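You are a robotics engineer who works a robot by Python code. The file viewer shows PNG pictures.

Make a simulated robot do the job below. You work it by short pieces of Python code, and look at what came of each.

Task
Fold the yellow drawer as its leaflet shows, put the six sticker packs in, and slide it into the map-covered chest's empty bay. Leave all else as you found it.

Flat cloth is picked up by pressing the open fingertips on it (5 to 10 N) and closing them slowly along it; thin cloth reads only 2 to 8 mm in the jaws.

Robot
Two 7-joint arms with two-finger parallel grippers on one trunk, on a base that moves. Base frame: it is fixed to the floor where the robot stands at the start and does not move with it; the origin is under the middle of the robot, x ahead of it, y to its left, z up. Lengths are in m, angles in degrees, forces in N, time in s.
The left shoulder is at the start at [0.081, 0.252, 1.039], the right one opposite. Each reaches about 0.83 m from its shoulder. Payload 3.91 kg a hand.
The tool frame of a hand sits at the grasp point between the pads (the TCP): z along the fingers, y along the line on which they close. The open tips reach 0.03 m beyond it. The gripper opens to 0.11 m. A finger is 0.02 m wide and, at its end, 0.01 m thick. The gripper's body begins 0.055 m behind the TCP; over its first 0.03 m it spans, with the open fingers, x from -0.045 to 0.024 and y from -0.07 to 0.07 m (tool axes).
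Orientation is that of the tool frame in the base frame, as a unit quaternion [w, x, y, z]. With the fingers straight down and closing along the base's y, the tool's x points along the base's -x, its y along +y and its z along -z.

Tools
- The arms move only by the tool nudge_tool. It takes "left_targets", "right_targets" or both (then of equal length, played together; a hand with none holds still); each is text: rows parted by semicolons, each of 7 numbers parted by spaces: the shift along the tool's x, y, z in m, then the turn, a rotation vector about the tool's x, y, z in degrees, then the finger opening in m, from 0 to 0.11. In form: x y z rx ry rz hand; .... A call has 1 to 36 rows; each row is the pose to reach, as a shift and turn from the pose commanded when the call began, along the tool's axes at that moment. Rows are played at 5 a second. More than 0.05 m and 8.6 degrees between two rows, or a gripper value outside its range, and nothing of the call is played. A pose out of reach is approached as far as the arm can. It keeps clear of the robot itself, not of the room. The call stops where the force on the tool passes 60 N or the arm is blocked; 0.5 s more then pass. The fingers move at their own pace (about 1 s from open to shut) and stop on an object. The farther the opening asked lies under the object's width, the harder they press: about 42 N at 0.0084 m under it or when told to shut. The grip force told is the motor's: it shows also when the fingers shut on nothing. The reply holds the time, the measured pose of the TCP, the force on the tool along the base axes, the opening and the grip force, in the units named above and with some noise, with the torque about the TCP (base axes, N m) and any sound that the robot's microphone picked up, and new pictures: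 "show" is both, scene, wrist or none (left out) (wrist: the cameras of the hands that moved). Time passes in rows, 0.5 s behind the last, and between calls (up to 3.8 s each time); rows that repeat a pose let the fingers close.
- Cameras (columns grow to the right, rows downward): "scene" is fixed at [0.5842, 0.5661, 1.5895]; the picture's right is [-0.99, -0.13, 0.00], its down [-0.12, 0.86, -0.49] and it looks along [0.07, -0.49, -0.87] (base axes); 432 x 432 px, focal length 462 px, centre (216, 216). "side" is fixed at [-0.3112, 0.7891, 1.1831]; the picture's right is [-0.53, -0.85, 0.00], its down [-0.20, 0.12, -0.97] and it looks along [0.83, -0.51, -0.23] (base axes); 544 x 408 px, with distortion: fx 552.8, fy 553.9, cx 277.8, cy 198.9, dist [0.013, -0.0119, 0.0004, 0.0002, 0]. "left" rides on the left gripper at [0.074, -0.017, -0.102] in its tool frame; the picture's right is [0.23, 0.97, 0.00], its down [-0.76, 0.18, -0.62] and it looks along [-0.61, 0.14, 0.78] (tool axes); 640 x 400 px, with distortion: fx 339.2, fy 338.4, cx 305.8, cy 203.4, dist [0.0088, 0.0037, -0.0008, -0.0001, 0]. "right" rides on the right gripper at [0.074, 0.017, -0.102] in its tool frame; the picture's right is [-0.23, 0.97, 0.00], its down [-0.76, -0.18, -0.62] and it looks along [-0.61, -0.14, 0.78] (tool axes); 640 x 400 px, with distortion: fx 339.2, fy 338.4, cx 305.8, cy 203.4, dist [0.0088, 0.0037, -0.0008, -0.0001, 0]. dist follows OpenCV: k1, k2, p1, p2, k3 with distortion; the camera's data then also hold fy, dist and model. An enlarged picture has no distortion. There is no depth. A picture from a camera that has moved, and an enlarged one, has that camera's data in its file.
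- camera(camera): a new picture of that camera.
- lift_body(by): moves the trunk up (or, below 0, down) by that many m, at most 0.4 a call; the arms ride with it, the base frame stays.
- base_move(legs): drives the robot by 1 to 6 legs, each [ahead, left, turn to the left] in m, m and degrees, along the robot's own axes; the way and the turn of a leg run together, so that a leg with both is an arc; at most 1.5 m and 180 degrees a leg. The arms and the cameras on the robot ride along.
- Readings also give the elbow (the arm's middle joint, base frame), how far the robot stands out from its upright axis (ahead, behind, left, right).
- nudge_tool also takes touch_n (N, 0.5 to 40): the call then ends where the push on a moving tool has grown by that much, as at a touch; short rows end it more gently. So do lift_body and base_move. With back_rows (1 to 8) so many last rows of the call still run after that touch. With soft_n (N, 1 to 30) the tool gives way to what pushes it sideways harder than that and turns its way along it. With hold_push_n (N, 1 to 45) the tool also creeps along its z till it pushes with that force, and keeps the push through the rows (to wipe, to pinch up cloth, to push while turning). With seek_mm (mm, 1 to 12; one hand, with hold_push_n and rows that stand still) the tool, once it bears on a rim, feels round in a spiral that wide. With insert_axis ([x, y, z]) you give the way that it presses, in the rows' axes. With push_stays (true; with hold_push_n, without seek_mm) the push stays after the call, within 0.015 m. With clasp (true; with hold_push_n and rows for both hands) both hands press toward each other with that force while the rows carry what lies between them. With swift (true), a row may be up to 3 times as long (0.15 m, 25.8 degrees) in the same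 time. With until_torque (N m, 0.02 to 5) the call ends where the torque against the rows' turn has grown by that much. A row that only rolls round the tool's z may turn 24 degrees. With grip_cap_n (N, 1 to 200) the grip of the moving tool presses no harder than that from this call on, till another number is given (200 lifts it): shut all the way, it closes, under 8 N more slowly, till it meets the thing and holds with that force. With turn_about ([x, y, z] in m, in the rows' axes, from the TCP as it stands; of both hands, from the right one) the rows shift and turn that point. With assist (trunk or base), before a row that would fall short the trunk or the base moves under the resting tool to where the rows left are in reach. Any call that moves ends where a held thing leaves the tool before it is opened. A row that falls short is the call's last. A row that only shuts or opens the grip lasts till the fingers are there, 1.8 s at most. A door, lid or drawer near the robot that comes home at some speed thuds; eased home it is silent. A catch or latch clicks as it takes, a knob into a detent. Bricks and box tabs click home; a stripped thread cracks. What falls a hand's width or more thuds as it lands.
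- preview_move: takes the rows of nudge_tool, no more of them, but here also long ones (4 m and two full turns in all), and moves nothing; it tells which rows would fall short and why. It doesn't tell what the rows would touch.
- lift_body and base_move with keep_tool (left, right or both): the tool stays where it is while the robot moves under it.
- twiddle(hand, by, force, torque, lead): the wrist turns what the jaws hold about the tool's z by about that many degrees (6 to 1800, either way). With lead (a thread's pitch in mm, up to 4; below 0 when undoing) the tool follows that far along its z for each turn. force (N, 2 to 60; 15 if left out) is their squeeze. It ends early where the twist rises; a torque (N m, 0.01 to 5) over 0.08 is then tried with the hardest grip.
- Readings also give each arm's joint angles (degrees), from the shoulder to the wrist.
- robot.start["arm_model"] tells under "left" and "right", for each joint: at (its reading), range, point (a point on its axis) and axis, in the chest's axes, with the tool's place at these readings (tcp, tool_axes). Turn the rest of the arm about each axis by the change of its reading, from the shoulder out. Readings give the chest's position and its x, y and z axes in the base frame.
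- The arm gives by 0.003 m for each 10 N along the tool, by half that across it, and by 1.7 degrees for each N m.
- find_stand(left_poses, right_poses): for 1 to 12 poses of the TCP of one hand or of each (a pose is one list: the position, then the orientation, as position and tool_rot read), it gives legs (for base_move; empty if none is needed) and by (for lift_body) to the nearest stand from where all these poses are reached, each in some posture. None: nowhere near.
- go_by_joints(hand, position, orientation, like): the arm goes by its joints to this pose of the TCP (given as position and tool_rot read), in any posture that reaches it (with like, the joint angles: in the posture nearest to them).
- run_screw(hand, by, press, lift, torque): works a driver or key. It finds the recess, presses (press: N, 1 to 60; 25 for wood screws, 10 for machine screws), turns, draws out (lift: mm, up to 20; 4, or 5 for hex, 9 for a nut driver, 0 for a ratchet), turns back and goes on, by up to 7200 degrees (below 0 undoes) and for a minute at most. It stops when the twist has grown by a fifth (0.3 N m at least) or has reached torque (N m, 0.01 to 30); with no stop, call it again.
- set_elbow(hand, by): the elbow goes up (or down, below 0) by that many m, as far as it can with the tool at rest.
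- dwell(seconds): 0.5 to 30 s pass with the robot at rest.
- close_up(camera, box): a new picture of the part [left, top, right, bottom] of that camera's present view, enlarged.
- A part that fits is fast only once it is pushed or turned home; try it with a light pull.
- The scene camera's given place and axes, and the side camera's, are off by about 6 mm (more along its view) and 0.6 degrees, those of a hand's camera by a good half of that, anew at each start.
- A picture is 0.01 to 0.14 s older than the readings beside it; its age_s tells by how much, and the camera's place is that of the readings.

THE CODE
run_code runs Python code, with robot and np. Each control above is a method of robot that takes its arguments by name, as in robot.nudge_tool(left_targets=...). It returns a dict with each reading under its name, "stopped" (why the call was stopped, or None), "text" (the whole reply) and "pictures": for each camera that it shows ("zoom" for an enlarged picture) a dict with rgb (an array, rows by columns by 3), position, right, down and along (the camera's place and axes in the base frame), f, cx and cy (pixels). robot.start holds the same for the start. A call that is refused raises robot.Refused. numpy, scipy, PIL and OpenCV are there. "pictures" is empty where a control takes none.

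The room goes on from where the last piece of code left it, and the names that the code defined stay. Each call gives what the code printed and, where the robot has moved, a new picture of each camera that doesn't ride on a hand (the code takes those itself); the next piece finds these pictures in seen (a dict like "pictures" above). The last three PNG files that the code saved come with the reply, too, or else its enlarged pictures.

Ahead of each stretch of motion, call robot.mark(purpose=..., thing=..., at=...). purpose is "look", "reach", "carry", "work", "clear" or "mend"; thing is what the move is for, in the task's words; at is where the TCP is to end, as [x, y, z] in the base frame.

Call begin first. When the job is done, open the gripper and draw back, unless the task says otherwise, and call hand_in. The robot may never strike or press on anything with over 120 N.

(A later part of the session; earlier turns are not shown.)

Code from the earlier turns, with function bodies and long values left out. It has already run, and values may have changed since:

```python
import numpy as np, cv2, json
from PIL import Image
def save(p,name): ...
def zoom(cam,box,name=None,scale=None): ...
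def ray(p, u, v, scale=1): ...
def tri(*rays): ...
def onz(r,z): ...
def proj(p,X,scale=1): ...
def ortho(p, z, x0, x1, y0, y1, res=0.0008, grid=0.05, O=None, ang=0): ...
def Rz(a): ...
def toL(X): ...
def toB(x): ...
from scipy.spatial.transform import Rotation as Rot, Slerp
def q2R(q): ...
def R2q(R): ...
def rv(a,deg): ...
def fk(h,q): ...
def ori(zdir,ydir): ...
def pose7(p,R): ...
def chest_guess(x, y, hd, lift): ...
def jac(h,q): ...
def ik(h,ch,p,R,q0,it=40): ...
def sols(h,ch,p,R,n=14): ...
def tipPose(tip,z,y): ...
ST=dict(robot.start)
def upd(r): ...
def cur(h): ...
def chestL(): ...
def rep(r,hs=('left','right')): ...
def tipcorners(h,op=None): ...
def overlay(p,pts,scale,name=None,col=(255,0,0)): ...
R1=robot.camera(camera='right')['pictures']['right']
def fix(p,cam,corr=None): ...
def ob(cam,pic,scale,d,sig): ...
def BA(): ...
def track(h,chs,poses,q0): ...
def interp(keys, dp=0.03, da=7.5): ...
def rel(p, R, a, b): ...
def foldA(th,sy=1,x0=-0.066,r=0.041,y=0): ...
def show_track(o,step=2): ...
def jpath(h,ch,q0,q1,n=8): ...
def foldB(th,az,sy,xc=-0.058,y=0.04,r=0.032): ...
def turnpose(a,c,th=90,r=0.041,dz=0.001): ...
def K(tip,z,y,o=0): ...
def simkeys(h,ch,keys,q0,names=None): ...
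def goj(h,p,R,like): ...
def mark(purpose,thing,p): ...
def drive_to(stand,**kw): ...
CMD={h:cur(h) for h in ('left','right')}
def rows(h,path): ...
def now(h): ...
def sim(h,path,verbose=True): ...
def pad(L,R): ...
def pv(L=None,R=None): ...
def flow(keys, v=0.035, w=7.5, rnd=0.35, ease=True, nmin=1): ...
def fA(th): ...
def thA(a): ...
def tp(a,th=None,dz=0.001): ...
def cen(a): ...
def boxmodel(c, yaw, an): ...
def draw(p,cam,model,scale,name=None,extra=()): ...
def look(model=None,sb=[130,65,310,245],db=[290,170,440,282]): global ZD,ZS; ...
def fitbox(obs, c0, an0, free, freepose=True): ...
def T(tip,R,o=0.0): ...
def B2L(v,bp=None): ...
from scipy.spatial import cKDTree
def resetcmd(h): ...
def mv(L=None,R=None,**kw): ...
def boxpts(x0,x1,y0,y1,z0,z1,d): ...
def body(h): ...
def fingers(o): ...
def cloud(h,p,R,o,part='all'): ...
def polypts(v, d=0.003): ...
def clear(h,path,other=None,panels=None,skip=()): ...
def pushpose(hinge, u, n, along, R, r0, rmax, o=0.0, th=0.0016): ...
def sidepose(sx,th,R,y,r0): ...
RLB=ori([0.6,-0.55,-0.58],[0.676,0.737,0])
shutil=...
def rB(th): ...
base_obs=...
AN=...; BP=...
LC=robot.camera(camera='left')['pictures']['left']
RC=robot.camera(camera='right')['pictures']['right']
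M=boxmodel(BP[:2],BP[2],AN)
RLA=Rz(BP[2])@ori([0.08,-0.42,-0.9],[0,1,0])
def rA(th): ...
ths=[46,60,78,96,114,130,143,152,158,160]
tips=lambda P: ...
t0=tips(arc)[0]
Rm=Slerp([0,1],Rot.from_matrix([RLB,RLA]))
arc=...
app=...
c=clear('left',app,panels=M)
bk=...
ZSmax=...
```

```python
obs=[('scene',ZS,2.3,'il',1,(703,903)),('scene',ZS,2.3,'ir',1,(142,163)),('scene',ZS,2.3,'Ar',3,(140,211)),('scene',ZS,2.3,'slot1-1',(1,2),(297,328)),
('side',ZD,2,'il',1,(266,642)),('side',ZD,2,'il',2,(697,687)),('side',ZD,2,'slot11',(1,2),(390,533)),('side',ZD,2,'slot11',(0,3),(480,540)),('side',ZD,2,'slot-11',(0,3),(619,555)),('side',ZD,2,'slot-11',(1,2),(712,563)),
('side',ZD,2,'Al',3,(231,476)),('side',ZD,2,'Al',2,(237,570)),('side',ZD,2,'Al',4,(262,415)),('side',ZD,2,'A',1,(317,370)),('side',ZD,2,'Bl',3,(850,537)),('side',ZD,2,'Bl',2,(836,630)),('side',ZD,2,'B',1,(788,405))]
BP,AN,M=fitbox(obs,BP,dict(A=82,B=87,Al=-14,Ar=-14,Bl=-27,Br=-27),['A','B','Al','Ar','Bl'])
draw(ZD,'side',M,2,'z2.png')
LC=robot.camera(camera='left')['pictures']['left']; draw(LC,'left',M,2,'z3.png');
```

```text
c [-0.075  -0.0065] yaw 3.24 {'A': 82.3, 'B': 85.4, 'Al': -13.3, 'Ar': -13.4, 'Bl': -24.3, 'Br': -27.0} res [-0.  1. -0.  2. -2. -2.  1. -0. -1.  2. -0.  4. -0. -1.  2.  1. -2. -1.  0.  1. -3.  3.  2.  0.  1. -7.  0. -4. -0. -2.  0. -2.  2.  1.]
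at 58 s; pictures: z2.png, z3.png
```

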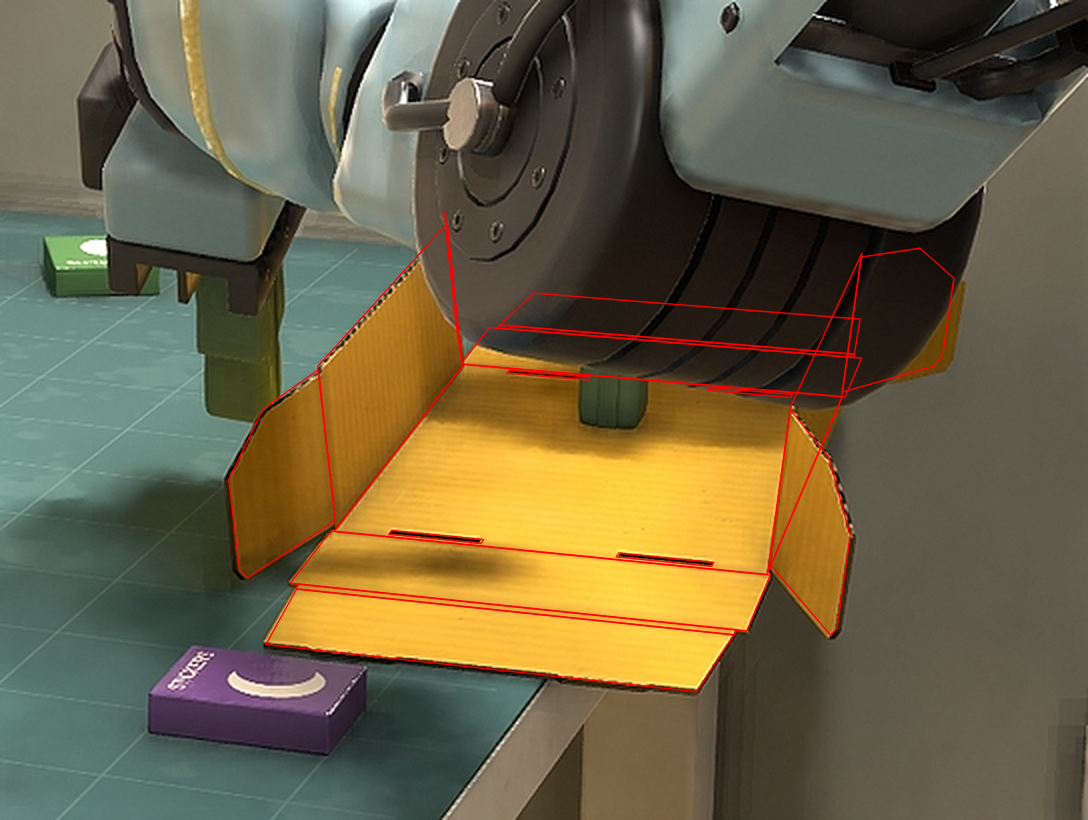

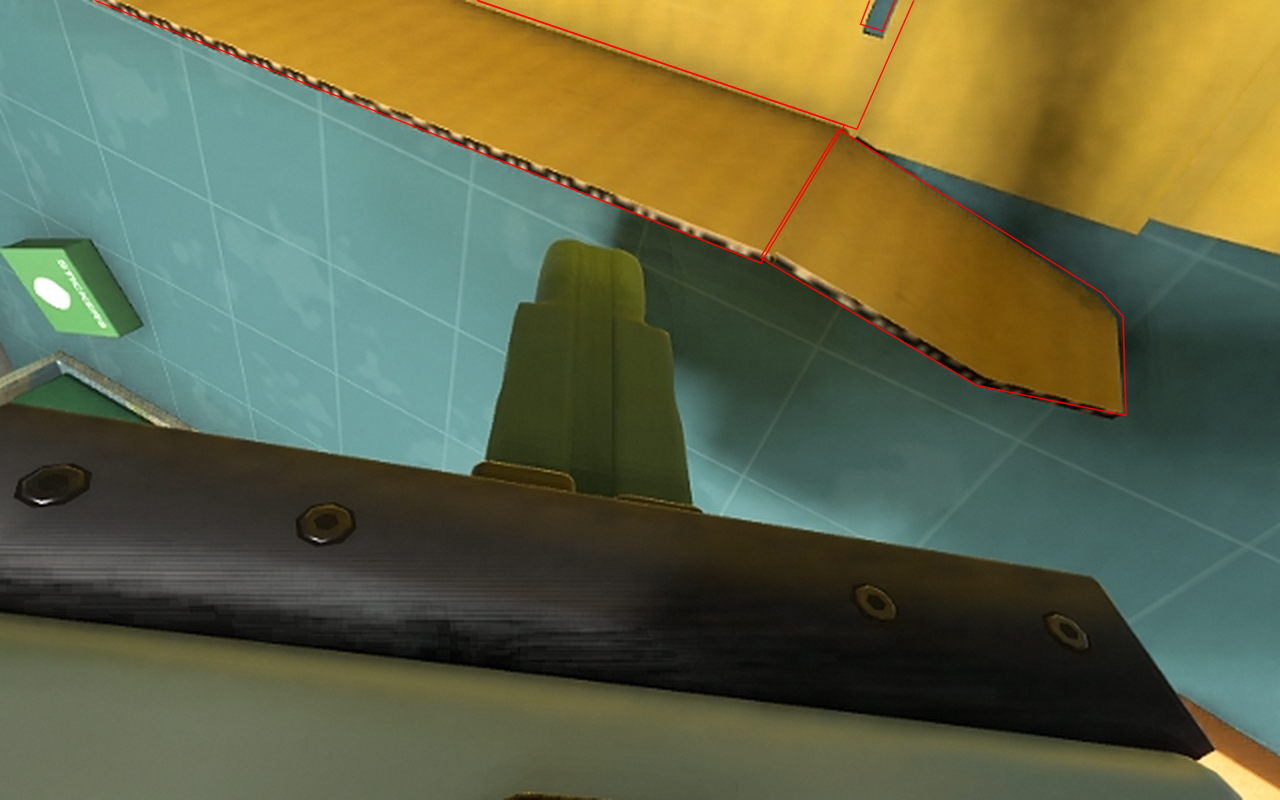

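```python
def earpose(sx,sy,e,wall,R,r0,zc=0.015,th=0.0016):
    Q=Rz(BP[2]); t=np.radians(wall); u=np.array([sx*np.cos(t),0,np.sin(t)]); nn=np.array([-sx*np.sin(t),0,np.cos(t)]); ey=np.array([0,sy,0.]); a=np.radians(e)
    w=ey*np.cos(a)+nn*np.sin(a); n=-ey*np.sin(a)+nn*np.cos(a); b=np.array([sx*0.0655,sy*0.0975,0.0014])
    f=(np.r_[fingers(0)]-[0,0,0.03])@R.T@Q
    hh=zc
    for _ in range(3):
        m=(f@w+r0<=0.0625)&(f@w+r0>=0)&(f@u+hh<=0.049); off=(f[m]@n).max()+th
        tip=b+w*r0+u*hh-n*off; hh+=zc-tip[2]
    return T(B2L(tip),R)
def weff(rest,e): return rest+float(np.interp(e,[-30,20,90,170],[0,2,0,-6]))
def earpath(sx,sy,R,rest,e0,emax,eback=72):
    r0=lambda e:float(np.interp(e,[0,90,170],[0.036,0.040,0.044]))
    fw=[e0-8]+list(np.arange(e0+10,emax-18,22))+[emax-12,emax-3,emax,emax]
    bk=[emax-8]+list(np.arange(emax-26,eback+8,-20))+[eback]
    return [earpose(sx,sy,e,weff(rest,e),R,r0(e)) for e in fw],[earpose(sx,sy,e,weff(rest,e) if e>100 else rest,R,r0(e)) for e in bk]
RLE=Rz(BP[2])@ori([0.03,-0.44,-0.9],[0,1,0])
def inbox(P): return (np.array(P)-np.r_[BP[:2],0])@Rz(BP[2])
fw,bk=earpath(1,1,RLE,82.5,-14,170)
print(inbox(tips(fw+bk)).round(3))
t0=tips(fw)[0]
app=flow([now('left'),T(t0+[0.005,-0.035,0.006],RLE),T(t0+[0.003,-0.012,0.002],RLE)],v=0.03)
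c=clear('left',app+fw[:1],panels=M); c2=clear('left',app+fw+bk,panels=M,skip=('Al',))
if c['Al']>0.001 and c['A']>0.002 and c2['A']>0.001 and c2['hand']>0.025 and pv(L=app+fw+bk):
    mark('work','yellow drawer ear',fw[-1][0])
    r=mv(L=app+fw); LC=robot.camera(camera='left')['pictures']['left']; draw(LC,'left',boxmodel(BP[:2],BP[2],dict(AN,A=77,Al=167)),2,'z1.png')
    r=mv(L=bk); LC=robot.camera(camera='left')['pictures']['left']; M1=boxmodel(BP[:2],BP[2],dict(AN,Al=90)); draw(LC,'left',M1,2,'z2.png')
    ZD=zoom('side',[290,170,440,282]); draw(ZD,'side',M1,2,'z3.png')
```

```text
[[0.106 0.121 0.015]
 [0.088 0.132 0.015]
 [0.07  0.137 0.015]
 [0.054 0.136 0.015]
 [0.039 0.128 0.015]
 [0.029 0.113 0.015]
 [0.024 0.098 0.015]
 [0.026 0.083 0.015]
 [0.034 0.067 0.015]
 [0.04  0.062 0.015]
 [0.047 0.057 0.015]
 [0.049 0.056 0.015]
 [0.049 0.056 0.015]
 [0.043 0.06  0.015]
 [0.031 0.071 0.015]
 [0.025 0.086 0.015]
 [0.025 0.1   0.015]
 [0.029 0.113 0.015]
 [0.034 0.122 0.015]]
clearance {'hand': 0.06, 'table': 0.01, 'A': 0.019, 'Al': 0.012}
clearance {'hand': 0.033, 'table': 0.01, 'base': 0.009, 'A': 0.007, 'ol': 0.009, 'tl': 0.011, 'il': 0.014}
sim left 22 rows; end q [ 31.   1. -32.  92.  24. -85.  60.] maxerr 0.0003 elbow y min 0.402 wrist y min 0.148 end elbow [-0.23  0.46  0.14]
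preview: every row is in reach
left off by [ 0.4  1.5 -1. ] mm 0.42 deg
t 61.4 stopped: None
left tcp [-0.0302  0.0669  0.0409] tip [-0.0285  0.054   0.0139] z [ 0.056 -0.43  -0.901] y [-0.038  0.901 -0.432] 
    F [-1.1  0.5  0.2] T [-0.02 -0.04  0.01] open 0.0 grip 32.6 elbow [-0.207  0.403  0.17 ] q [39.9, -6.3, -33.7, 75.3, 22.3, -79.7, 60.4]
  | left joints allow a turn about the tool's z of: [270.0, -30.0]
left off by [-0.4  2.7 -0.2] mm 0.3 deg
t 63.0 stopped: None
left tcp [-0.0501  0.1334  0.0417] tip [-0.0484  0.1204  0.0147] z [ 0.057 -0.432 -0.9  ] y [-0.038  0.9   -0.435] 
    F [ 0.1 -0.6  0.2] T [-0.01 -0.   -0.03] open 0.0 grip 32.5 elbow [-0.231  0.462  0.141] q [31.0, 1.4, -32.1, 91.9, 23.7, -85.0, 60.4]
  | left joints allow a turn about the tool's z of: [320.0, -40.0]
at 63 s; pictures: scene, side, z1.png, z2.png, z3.png
```

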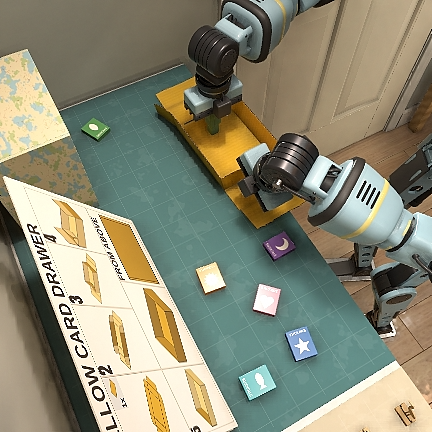

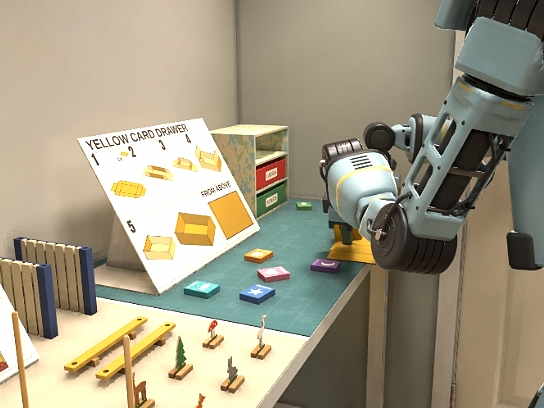

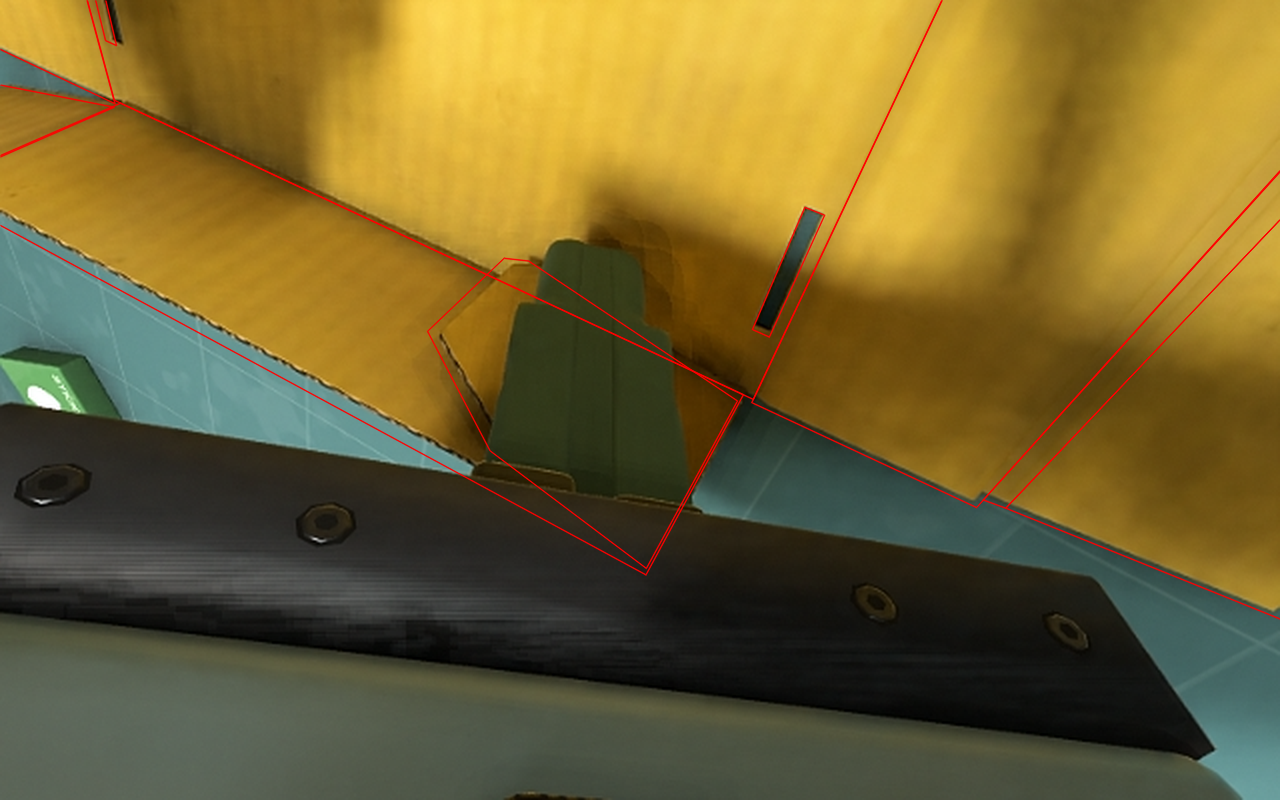

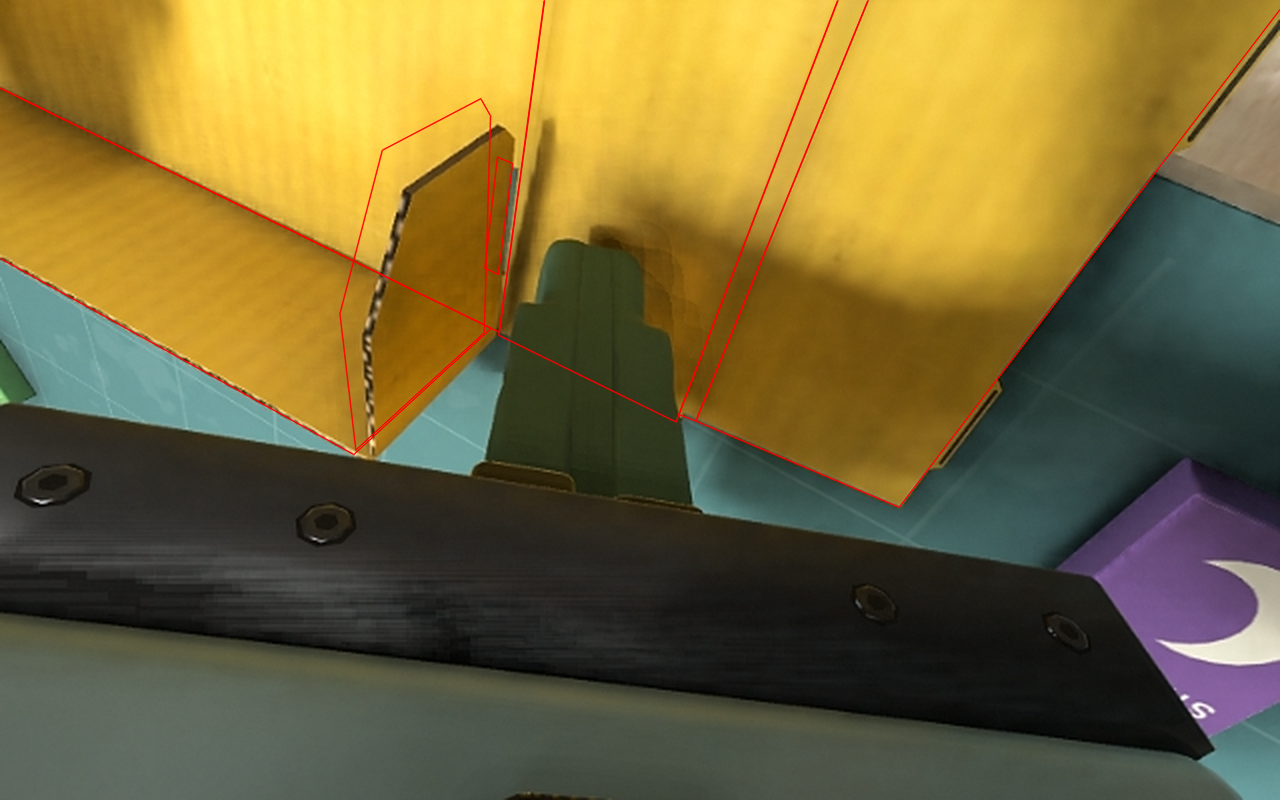

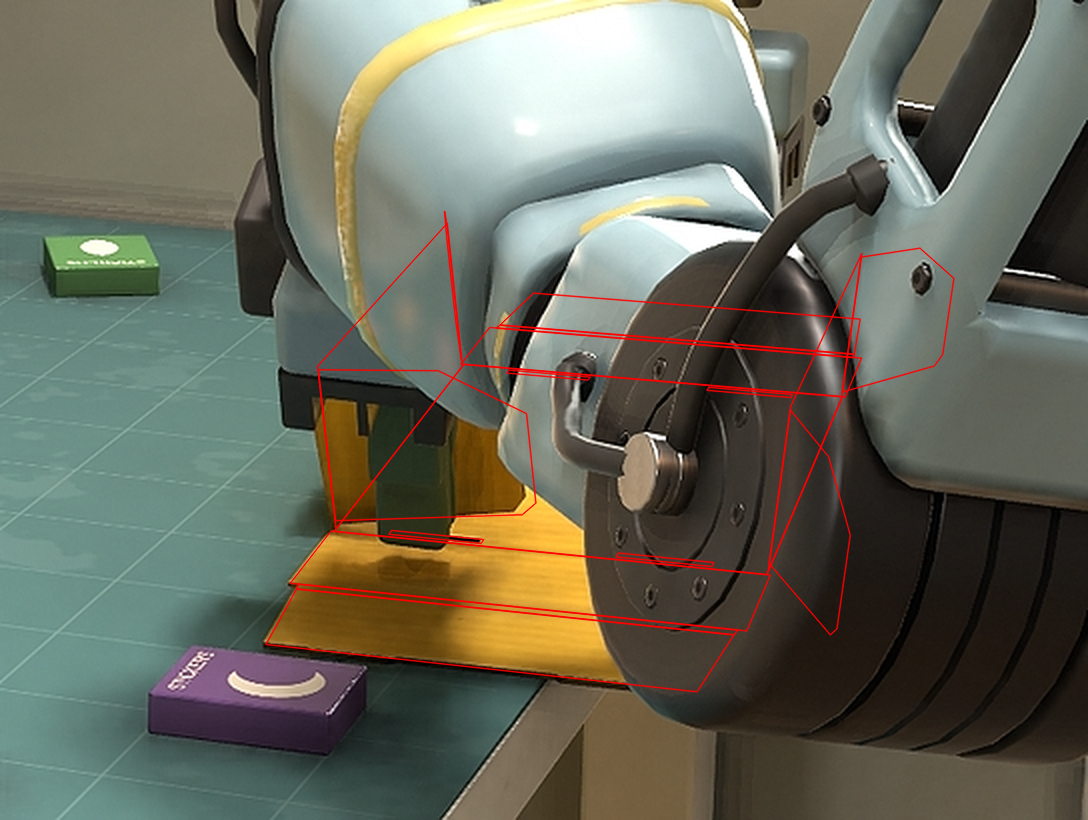

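```python
AN.update(A=81.5,Al=89,B=86); M=boxmodel(BP[:2],BP[2],AN)
fw,bk=earpath(-1,1,RLE,86,-25,170)
print(inbox(tips(fw+bk)).round(3))
t0=tips(fw)[0]
app=flow([now('left'),T(B2L([-0.03,0.168,0.017]),RLE),T(B2L([-0.085,0.178,0.017]),RLE),T(B2L([-0.12,0.158,0.016]),RLE),T(t0+[-0.007,0.006,0.0],RLE)],v=0.03,rnd=0.3)
c=clear('left',app+fw[:1],panels=M); c2=clear('left',app+fw+bk,panels=M,skip=('Bl',))
if c['Bl']>0.002 and c2['B']>0.001 and c2['Al']>0.002 and c2['hand']>0.025 and pv(L=app+fw+bk):
    mark('work','yellow drawer ear',fw[-1][0])
    r=mv(L=app+fw+bk); LC=robot.camera(camera='left')['pictures']['left']; M1=boxmodel(BP[:2],BP[2],dict(AN,Bl=90)); draw(LC,'left',M1,2,'z2.png')
    ZS=zoom('scene',[130,65,310,245]); draw(ZS,'scene',M1,2.3,'z3.png')
```

```text
[[-0.11   0.112  0.015]
 [-0.095  0.127  0.015]
 [-0.074  0.135  0.015]
 [-0.061  0.137  0.015]
 [-0.046  0.133  0.015]
 [-0.033  0.122  0.015]
 [-0.025  0.105  0.015]
 [-0.024  0.091  0.015]
 [-0.028  0.075  0.015]
 [-0.038  0.062  0.015]
 [-0.045  0.058  0.015]
 [-0.048  0.056  0.015]
 [-0.048  0.056  0.015]
 [-0.041  0.06   0.015]
 [-0.03   0.072  0.015]
 [-0.024  0.086  0.015]
 [-0.024  0.1    0.015]
 [-0.028  0.113  0.015]
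 [-0.033  0.122  0.015]]
clearance {'hand': 0.1, 'table': 0.01, 'base': 0.024, 'Al': 0.018, 'Bl': 0.003, 'ol': 0.009, 'tl': 0.01, 'il': 0.01}
clearance {'hand': 0.034, 'table': 0.01, 'base': 0.009, 'Al': 0.018, 'B': 0.008, 'ol': 0.009, 'tl': 0.01, 'il': 0.01}
sim left 28 rows; end q [ 24.   0. -36. 101.  18. -87.  65.] maxerr 0.0003 elbow y min 0.412 wrist y min 0.143 end elbow [-0.27  0.47  0.13]
preview: every row is in reach
left off by [ 0.8  0.5 -2.2] mm 0.22 deg
t 69.0 stopped: None
left tcp [-0.1158  0.1272  0.0397] tip [-0.1142  0.1142  0.0127] z [ 0.055 -0.434 -0.899] y [-0.038  0.899 -0.436] 
    F [ 0.3 -0.4 -0.2] T [ 0.02  0.05 -0.02] open 0.0 grip 32.3 elbow [-0.267  0.47   0.129] q [24.7, 1.2, -37.8, 100.9, 18.8, -86.7, 66.9]
  | left joints allow a turn about the tool's z of: [340.0, -30.0]
at 69 s; pictures: scene, side, z2.png, z3.png
```

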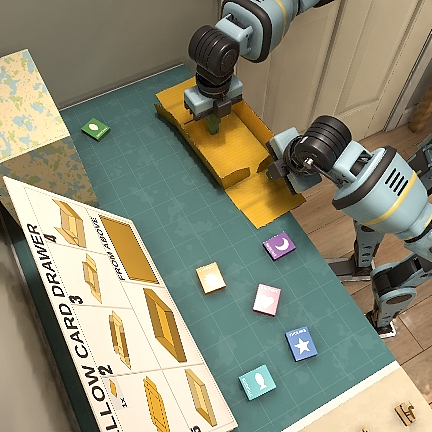

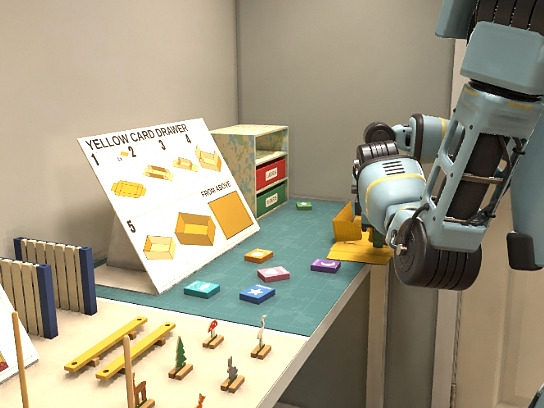

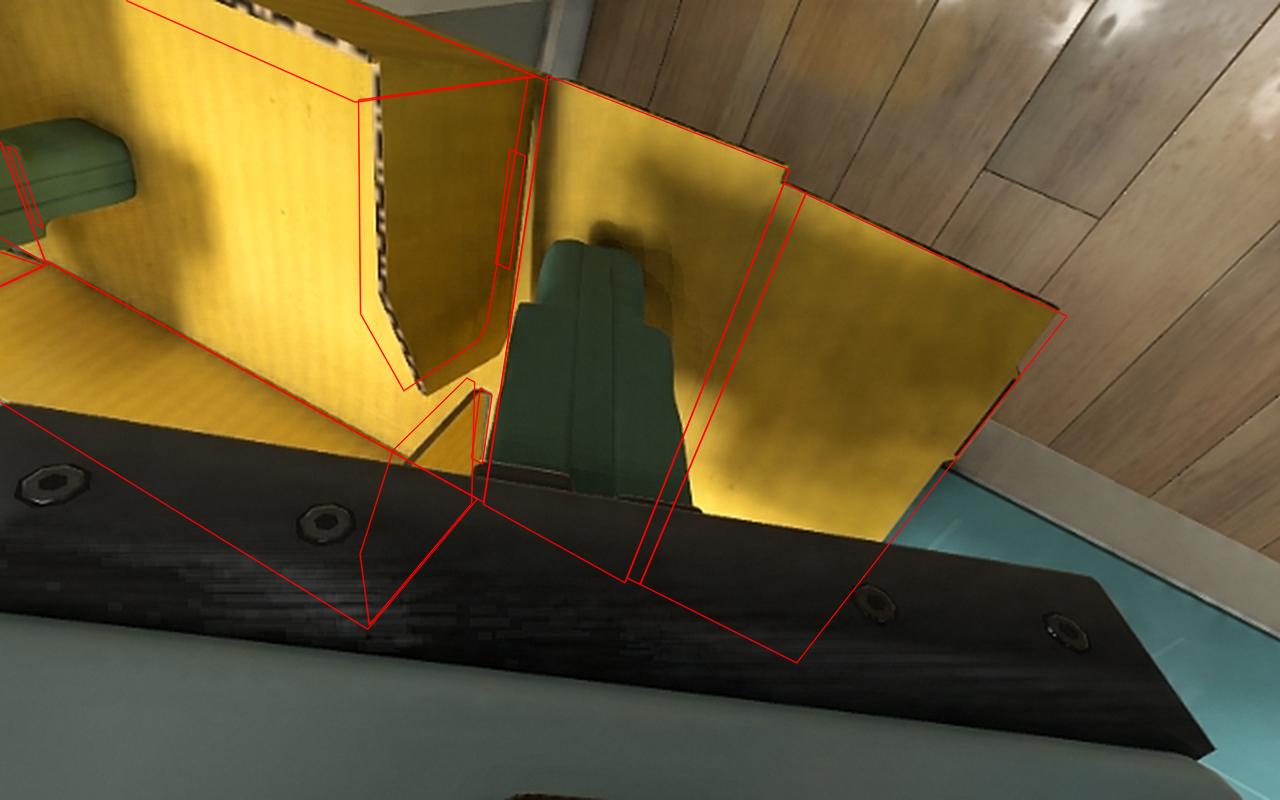

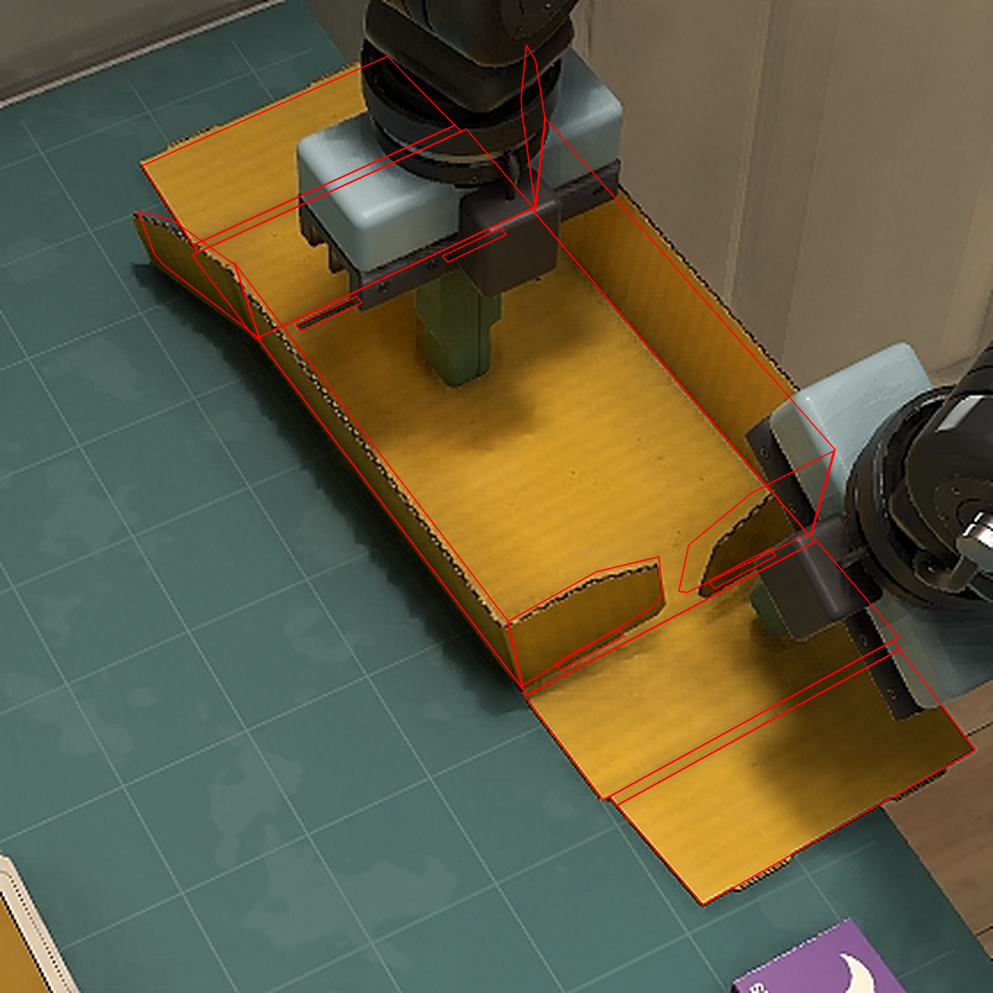

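```python
w1=zoom('scene',[170,0,290,120],'z1.png',2); w2=zoom('side',[380,60,544,183],'z2.png',2)
overlay(R1,[],2,'z3.png');
```

```text
at 69 s; pictures: z1.png, z2.png, z3.png
```

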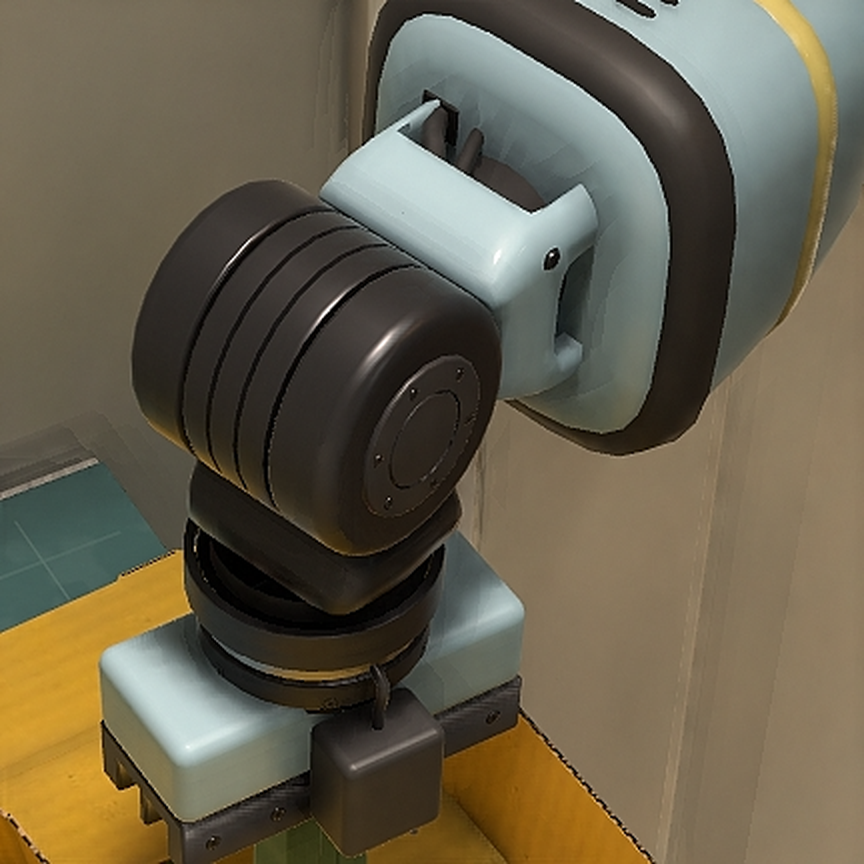

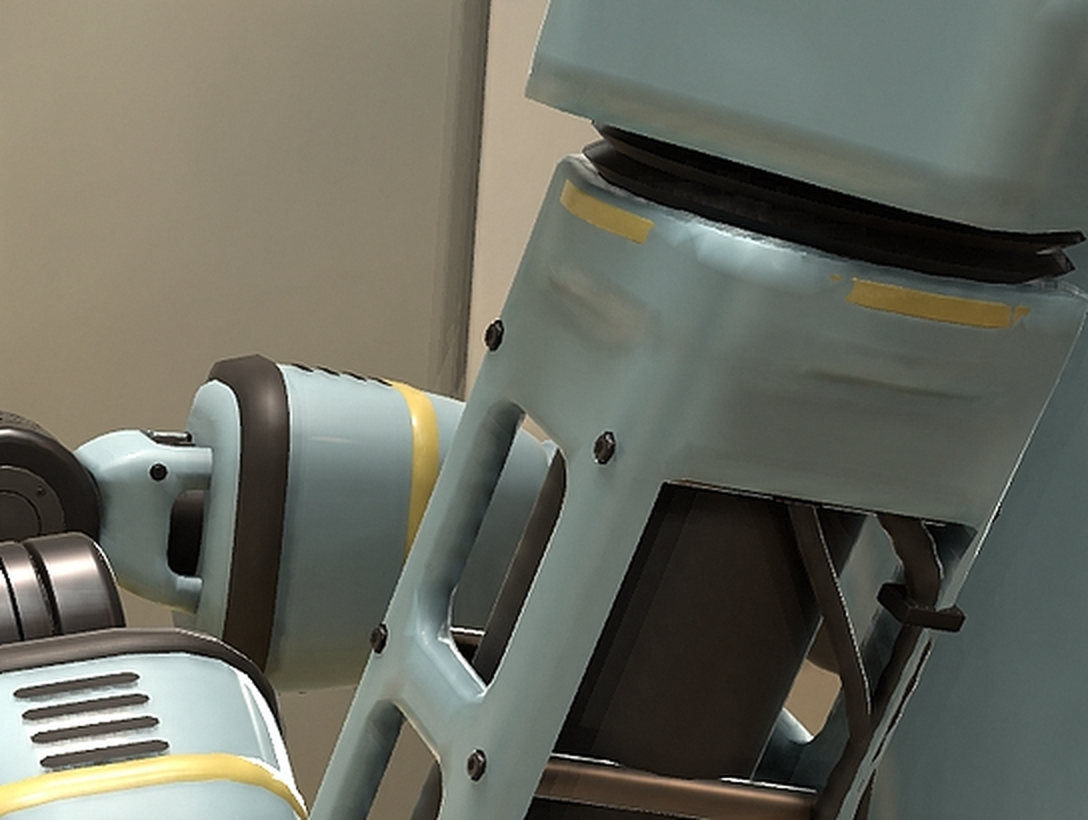

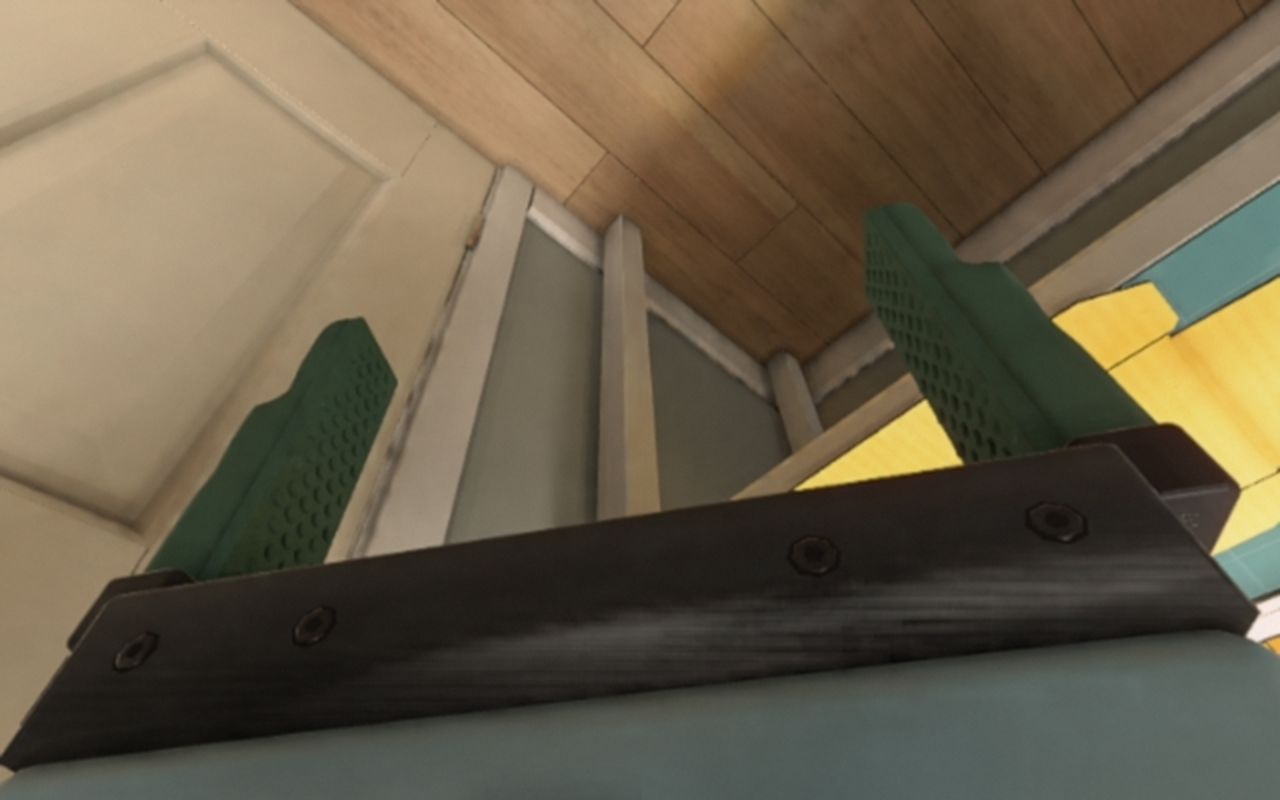

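```python
AN.update(A=80.5,B=82,Al=89,Bl=89,Ar=-15,Br=-30); M=boxmodel(BP[:2],BP[2],AN)
RLH=Rz(BP[2])@ori([0.0,-0.46,-0.888],[0,1,0])
path=flow([now('left'),T(B2L([-0.028,0.135,0.076]),RLH),T(B2L([-0.003,0.062,0.078]),RLH),T(B2L([0.002,0.04,0.03]),RLH),T(B2L([0.002,0.04,0.008]),RLH)],v=0.028,rnd=0.3)
c=clear('left',path,panels=M)
mark('reach','yellow drawer floor',path[-1][0])
if min(c['Al'],c['Bl'])>0.002 and c['hand']>0.015 and pv(L=path):
    r=mv(L=path)
    r=mv(L=[now('left')]*4,hold_push_n=14,push_stays=True,insert_axis=[float(v) for v in CMD['left'][1].T@np.array([0,0,-1.])])
    rep(r,('right',))
```

```text
clearance {'hand': 0.017, 'table': 0.003, 'base': 0.002, 'Al': 0.019, 'Bl': 0.016, 'ol': 0.014, 'tl': 0.025, 'il': 0.029}
sim left 9 rows; end q [ 36.  -8. -37.  78.  21. -79.  64.] maxerr 0.0002 elbow y min 0.398 wrist y min 0.135 end elbow [-0.23  0.4   0.16]
preview: every row is in reach
left off by [ 0.3  2.2 -1.5] mm 0.38 deg
t 71.1 stopped: None
left tcp [-0.0757  0.0495  0.0331] tip [-0.0749  0.0359  0.0064] z [ 0.026 -0.454 -0.891] y [-0.053  0.889 -0.455] 
    F [-0.5  2.7  4.1] T [ 0.   -0.01 -0.01] open 0.0 grip 32.1 elbow [-0.234  0.397  0.161] q [36.1, -8.1, -36.7, 77.9, 20.9, -78.7, 64.2]
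  | left joints allow a turn about the tool's z of: [290.0, -10.0]
  (cmd reset to measured)
left off by [ 0.4  2.3 -4.3] mm 0.1 deg
t 72.1 stopped: None
left tcp [-0.0756  0.0496  0.0303] tip [-0.0749  0.0359  0.0036] z [ 0.026 -0.458 -0.889] y [-0.051  0.887 -0.459] 
    F [-1.6  4.3 13.6] T [ 0.06  0.04 -0.04] open 0.0 grip 32.3 elbow [-0.236  0.399  0.159] q [35.9, -8.1, -36.6, 77.7, 21.0, -78.2, 64.0]
  | left joints allow a turn about the tool's z of: [300.0, -10.0]
t 72.1 stopped: None
right tcp [-0.0693 -0.0519  0.0331] tip [-0.0689 -0.0518  0.0031] z [ 0.015  0.001 -1.   ] y [-0.999 -0.04  -0.015] 
    F [ 0.6 -1.6 15. ] T [-0.03  0.04  0.04] open 0.0 grip 33.0 elbow [-0.371 -0.125  0.23 ] q [54.7, 21.7, -53.7, 76.5, 45.8, -91.5, -74.4]
  | left joints allow a turn about the tool's z of: [300.0, -10.0]
at 72 s; pictures: scene, side
```

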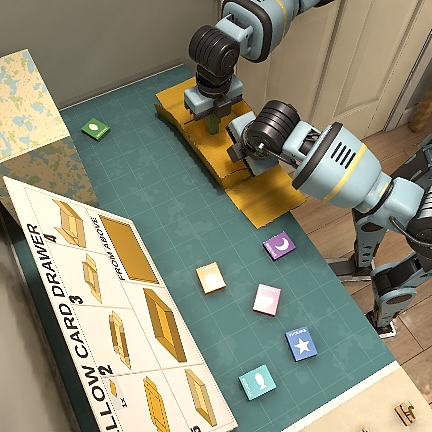

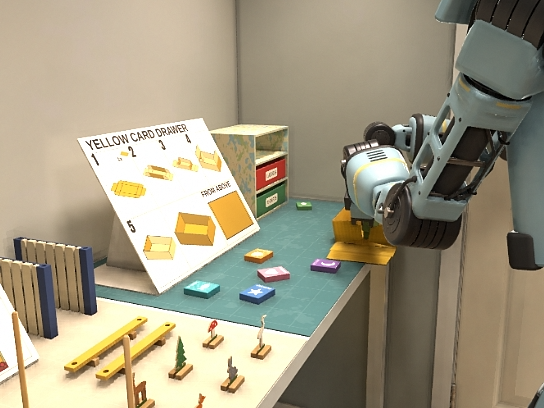

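```python
def earpathR(sx,rest,e0,emax,eback=72):
    r0=lambda e:float(np.interp(e,[0,90,170],[0.038,0.040,0.044]))
    def Rr(e):
        fwd=0.03 if sx>0 else float(np.interp(e,[-30,90,140],[0.22,0.1,0.02]))
        return Rz(BP[2])@ori([fwd,float(np.interp(e,[30,170],[0.0,0.36])),-1],[0,1,0])
    fw=[e0-8]+list(np.arange(e0+10,emax-18,22))+[emax-12,emax-3,emax,emax]
    bk=[emax-8]+list(np.arange(emax-26,eback+8,-20))+[eback]
    return [earpose(sx,-1,e,weff(rest,e),Rr(e),r0(e),zc=0.013) for e in fw],[earpose(sx,-1,e,weff(rest,e) if e>100 else rest,Rr(e),r0(e),zc=0.013) for e in bk]
def flapgeo(sy,to,tt,ti):
    b=np.array([0,sy*0.1005,0.0014]); d=lambda t:np.array([0,sy*np.cos(np.radians(t)),np.sin(np.radians(t))])
    H=b+0.0525*d(to)+0.0045*d(to+tt); return H,d(to+tt+ti),d(to+tt+ti+90)
def flappose(sy,to,bend,R,r,x,o=0.0,th=0.0016):
    # inner finger (nearer the box centre) touches the inner wall's outer face; its tip centre at radius r, box-x x
    Q=Rz(BP[2]); H,u,n=flapgeo(sy,to,bend,bend); Rb=Q.T@R
    s=-np.sign(Rb[1,1])*sy   # tool-y side of the inner finger
    f=(np.r_[fingers(o)]-[0,s*(o/2+0.005),0.03])@Rb.T
    m=(f@u+r<=0.05)&(f@u+r>=0)&(np.abs(f[:,0]+x)<=0.062); off=(f[m]@n).max()+th
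    c=H+u*r-n*off+np.array([x,0,0]); tip=c-Rb@np.array([0,s*(o/2+0.005),0])
    return T(B2L(tip),R,o)
def endpath(sy,beta,az,xs):
    Q=Rz(BP[2]); tb=np.tan(np.radians(beta))
    def Ro(fw,t,roll=0): 
        return Q@ori([fw,-sy*t,-1],[0,np.cos(np.radians(roll)),sy*np.sin(np.radians(roll))*0])
    R0_=Q@ori([np.cos(np.radians(az))*1.43,np.sin(np.radians(az))*1.43,-1],[0,1,0]); R1_=Q@ori([0.35,-sy*tb,-1],[0,1,0]); sl=Slerp([0,1],Rot.from_matrix([R0_,R1_]))
    lift=[]
    for to,bend,f,x in [(-3,0,0,xs),(4,1,0,xs),(12,3,0.03,xs),(20,5,0.1,xs+0.003),(29,8,0.22,xs+0.007),(38,10,0.35,xs+0.012),(47,12,0.48,xs+0.017),(56,13.5,0.61,xs+0.022),(65,15,0.74,xs+0.027),(74,16,0.86,xs+0.032),(82,17.5,0.95,xs+0.036),(88,19,1,xs+0.038)]:
        lift.append(flappose(sy,to,bend,sl(f).as_matrix(),0.024,x))
    return lift,R1_
fwA,bkA=earpathR(1,80.5,-15,170); fwB,bkB=earpathR(-1,82,-31,170)
Rd=fwA[0][1]; sl=Slerp([0,1],Rot.from_matrix([CMD['right'][1],Rd])); t0=tips(fwA)[0]
appA=flow([now('right'),T(B2L([0.003,-0.06,0.03]),sl(0.02).as_matrix()),T(B2L([0.01,-0.085,0.075]),sl(0.2).as_matrix()),T(B2L([0.075,-0.11,0.078]),sl(0.65).as_matrix()),T(t0+[0.008,0.003,0.05],sl(0.9).as_matrix()),T(t0+[0.006,0.002,0.008],Rd)],v=0.035,w=8)
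t1=tips(fwB)[0]
appB=flow([bkA[-1],T(B2L([-0.03,-0.166,0.016]),Rz(BP[2])@ori([0.1,-0.12,-1],[0,1,0])),T(B2L([-0.09,-0.174,0.016]),Rz(BP[2])@ori([0.2,-0.15,-1],[0,1,0])),T(B2L([-0.127,-0.152,0.015]),Rz(BP[2])@ori([0.22,-0.08,-1],[0,1,0])),T(t1+[-0.008,-0.006,0.0],fwB[0][1])],v=0.03,rnd=0.3)
lift,R1_=endpath(-1,15,-18,-0.055)
appF=flow([bkB[-1],T(B2L([-0.08,-0.165,0.03]),Slerp([0,1],Rot.from_matrix([bkB[-1][1],lift[0][1]]))(0.5).as_matrix()),T(tips(lift)[0]+[-0.035,0,0.02],lift[0][1]),T(tips(lift)[0]+[-0.02,0,-0.004],lift[0][1])])
full=appA+fwA+bkA+appB+fwB+bkB+appF+lift
print([len(x) for x in (appA,fwA,bkA,appB,fwB,bkB,appF,lift)]); print(inbox(tips(lift)).round(3))
ch=chestL(); p,R=cur('right')
for q0 in (ST['right_joint angles'],[45,10,-35,77,30,-103,-76],[40,0,-20,77,15,-108,-78],[38,-10,-5,77,0,-110,-80]):
    q,e,P=ik('right',ch,p,R,q0); o=track('right',[ch]*len(full),[(a,b) for a,b,_ in full],q)
    print(q.round(0),P[3].round(3),'err %.4f'%max(x[1] for x in o)); print('   elbow y',np.array([x[2][3][1] for x in o])[::5].round(2)); print('   wrist y',np.array([x[2][5][1] for x in o])[::5].round(2),o[-1][0].round(0))
```

```text
[14, 13, 6, 9, 13, 6, 9, 12]
[[-0.056 -0.185 -0.021]
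 [-0.056 -0.188 -0.01 ]
 [-0.056 -0.19   0.001]
 [-0.053 -0.192  0.013]
 [-0.049 -0.194  0.025]
 [-0.043 -0.189  0.041]
 [-0.038 -0.171  0.059]
 [-0.033 -0.152  0.071]
 [-0.028 -0.134  0.077]
 [-0.023 -0.12   0.081]
 [-0.019 -0.107  0.081]
 [-0.017 -0.097  0.08 ]]
[ 55.  22. -54.  77.  46. -92. -74.] [-0.372 -0.127  0.23 ] err 0.1806
   elbow y [-0.13 -0.13 -0.08 -0.03 -0.05 -0.04 -0.05 -0.06 -0.1  -0.08 -0.06 -0.06 -0.08 -0.15 -0.13 -0.16 -0.1 ]
   wrist y [-0.06 -0.1  -0.12 -0.14 -0.17 -0.15 -0.17 -0.2  -0.26 -0.23 -0.19 -0.19 -0.21 -0.34 -0.26 -0.35 -0.26] [ 81.   8. -20.   2.  47. -90. -44.]
[ 46.  14. -36.  77.  30. -99. -84.] [-0.378 -0.082  0.195] err 0.1806
   elbow y [-0.09 -0.08 -0.05 -0.04 -0.06 -0.05 -0.06 -0.07 -0.11 -0.09 -0.07 -0.07 -0.09 -0.16 -0.13 -0.17 -0.11]
   wrist y [-0.06 -0.1  -0.12 -0.14 -0.17 -0.15 -0.17 -0.2  -0.26 -0.23 -0.19 -0.19 -0.21 -0.34 -0.26 -0.35 -0.26] [ 81.   7.  10.   2.  17. -90. -44.]
[  42.    6.  -23.   77.   17. -103.  -93.] [-0.377 -0.041  0.177] err 0.1806
   elbow y [-0.04 -0.04 -0.03 -0.05 -0.07 -0.06 -0.07 -0.08 -0.11 -0.1  -0.08 -0.08 -0.09 -0.17 -0.13 -0.17 -0.12]
   wrist y [-0.06 -0.1  -0.12 -0.14 -0.17 -0.15 -0.17 -0.2  -0.26 -0.23 -0.19 -0.19 -0.21 -0.34 -0.26 -0.35 -0.26] [ 81.   7.  30.   2.  -3. -90. -44.]
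[  39.   -2.  -12.   77.    5. -105. -102.] [-0.371  0.001  0.169] err 0.1806
   elbow y [-0.   -0.01 -0.01 -0.05 -0.07 -0.06 -0.07 -0.08 -0.12 -0.1  -0.08 -0.08 -0.1  -0.17 -0.13 -0.17 -0.12]
   wrist y [-0.06 -0.1  -0.12 -0.14 -0.17 -0.15 -0.17 -0.2  -0.26 -0.23 -0.19 -0.19 -0.21 -0.34 -0.26 -0.35 -0.26] [ 81.   7.  46.   2. -19. -90. -45.]
at 72 s; pictures: none, as the robot has not moved
```

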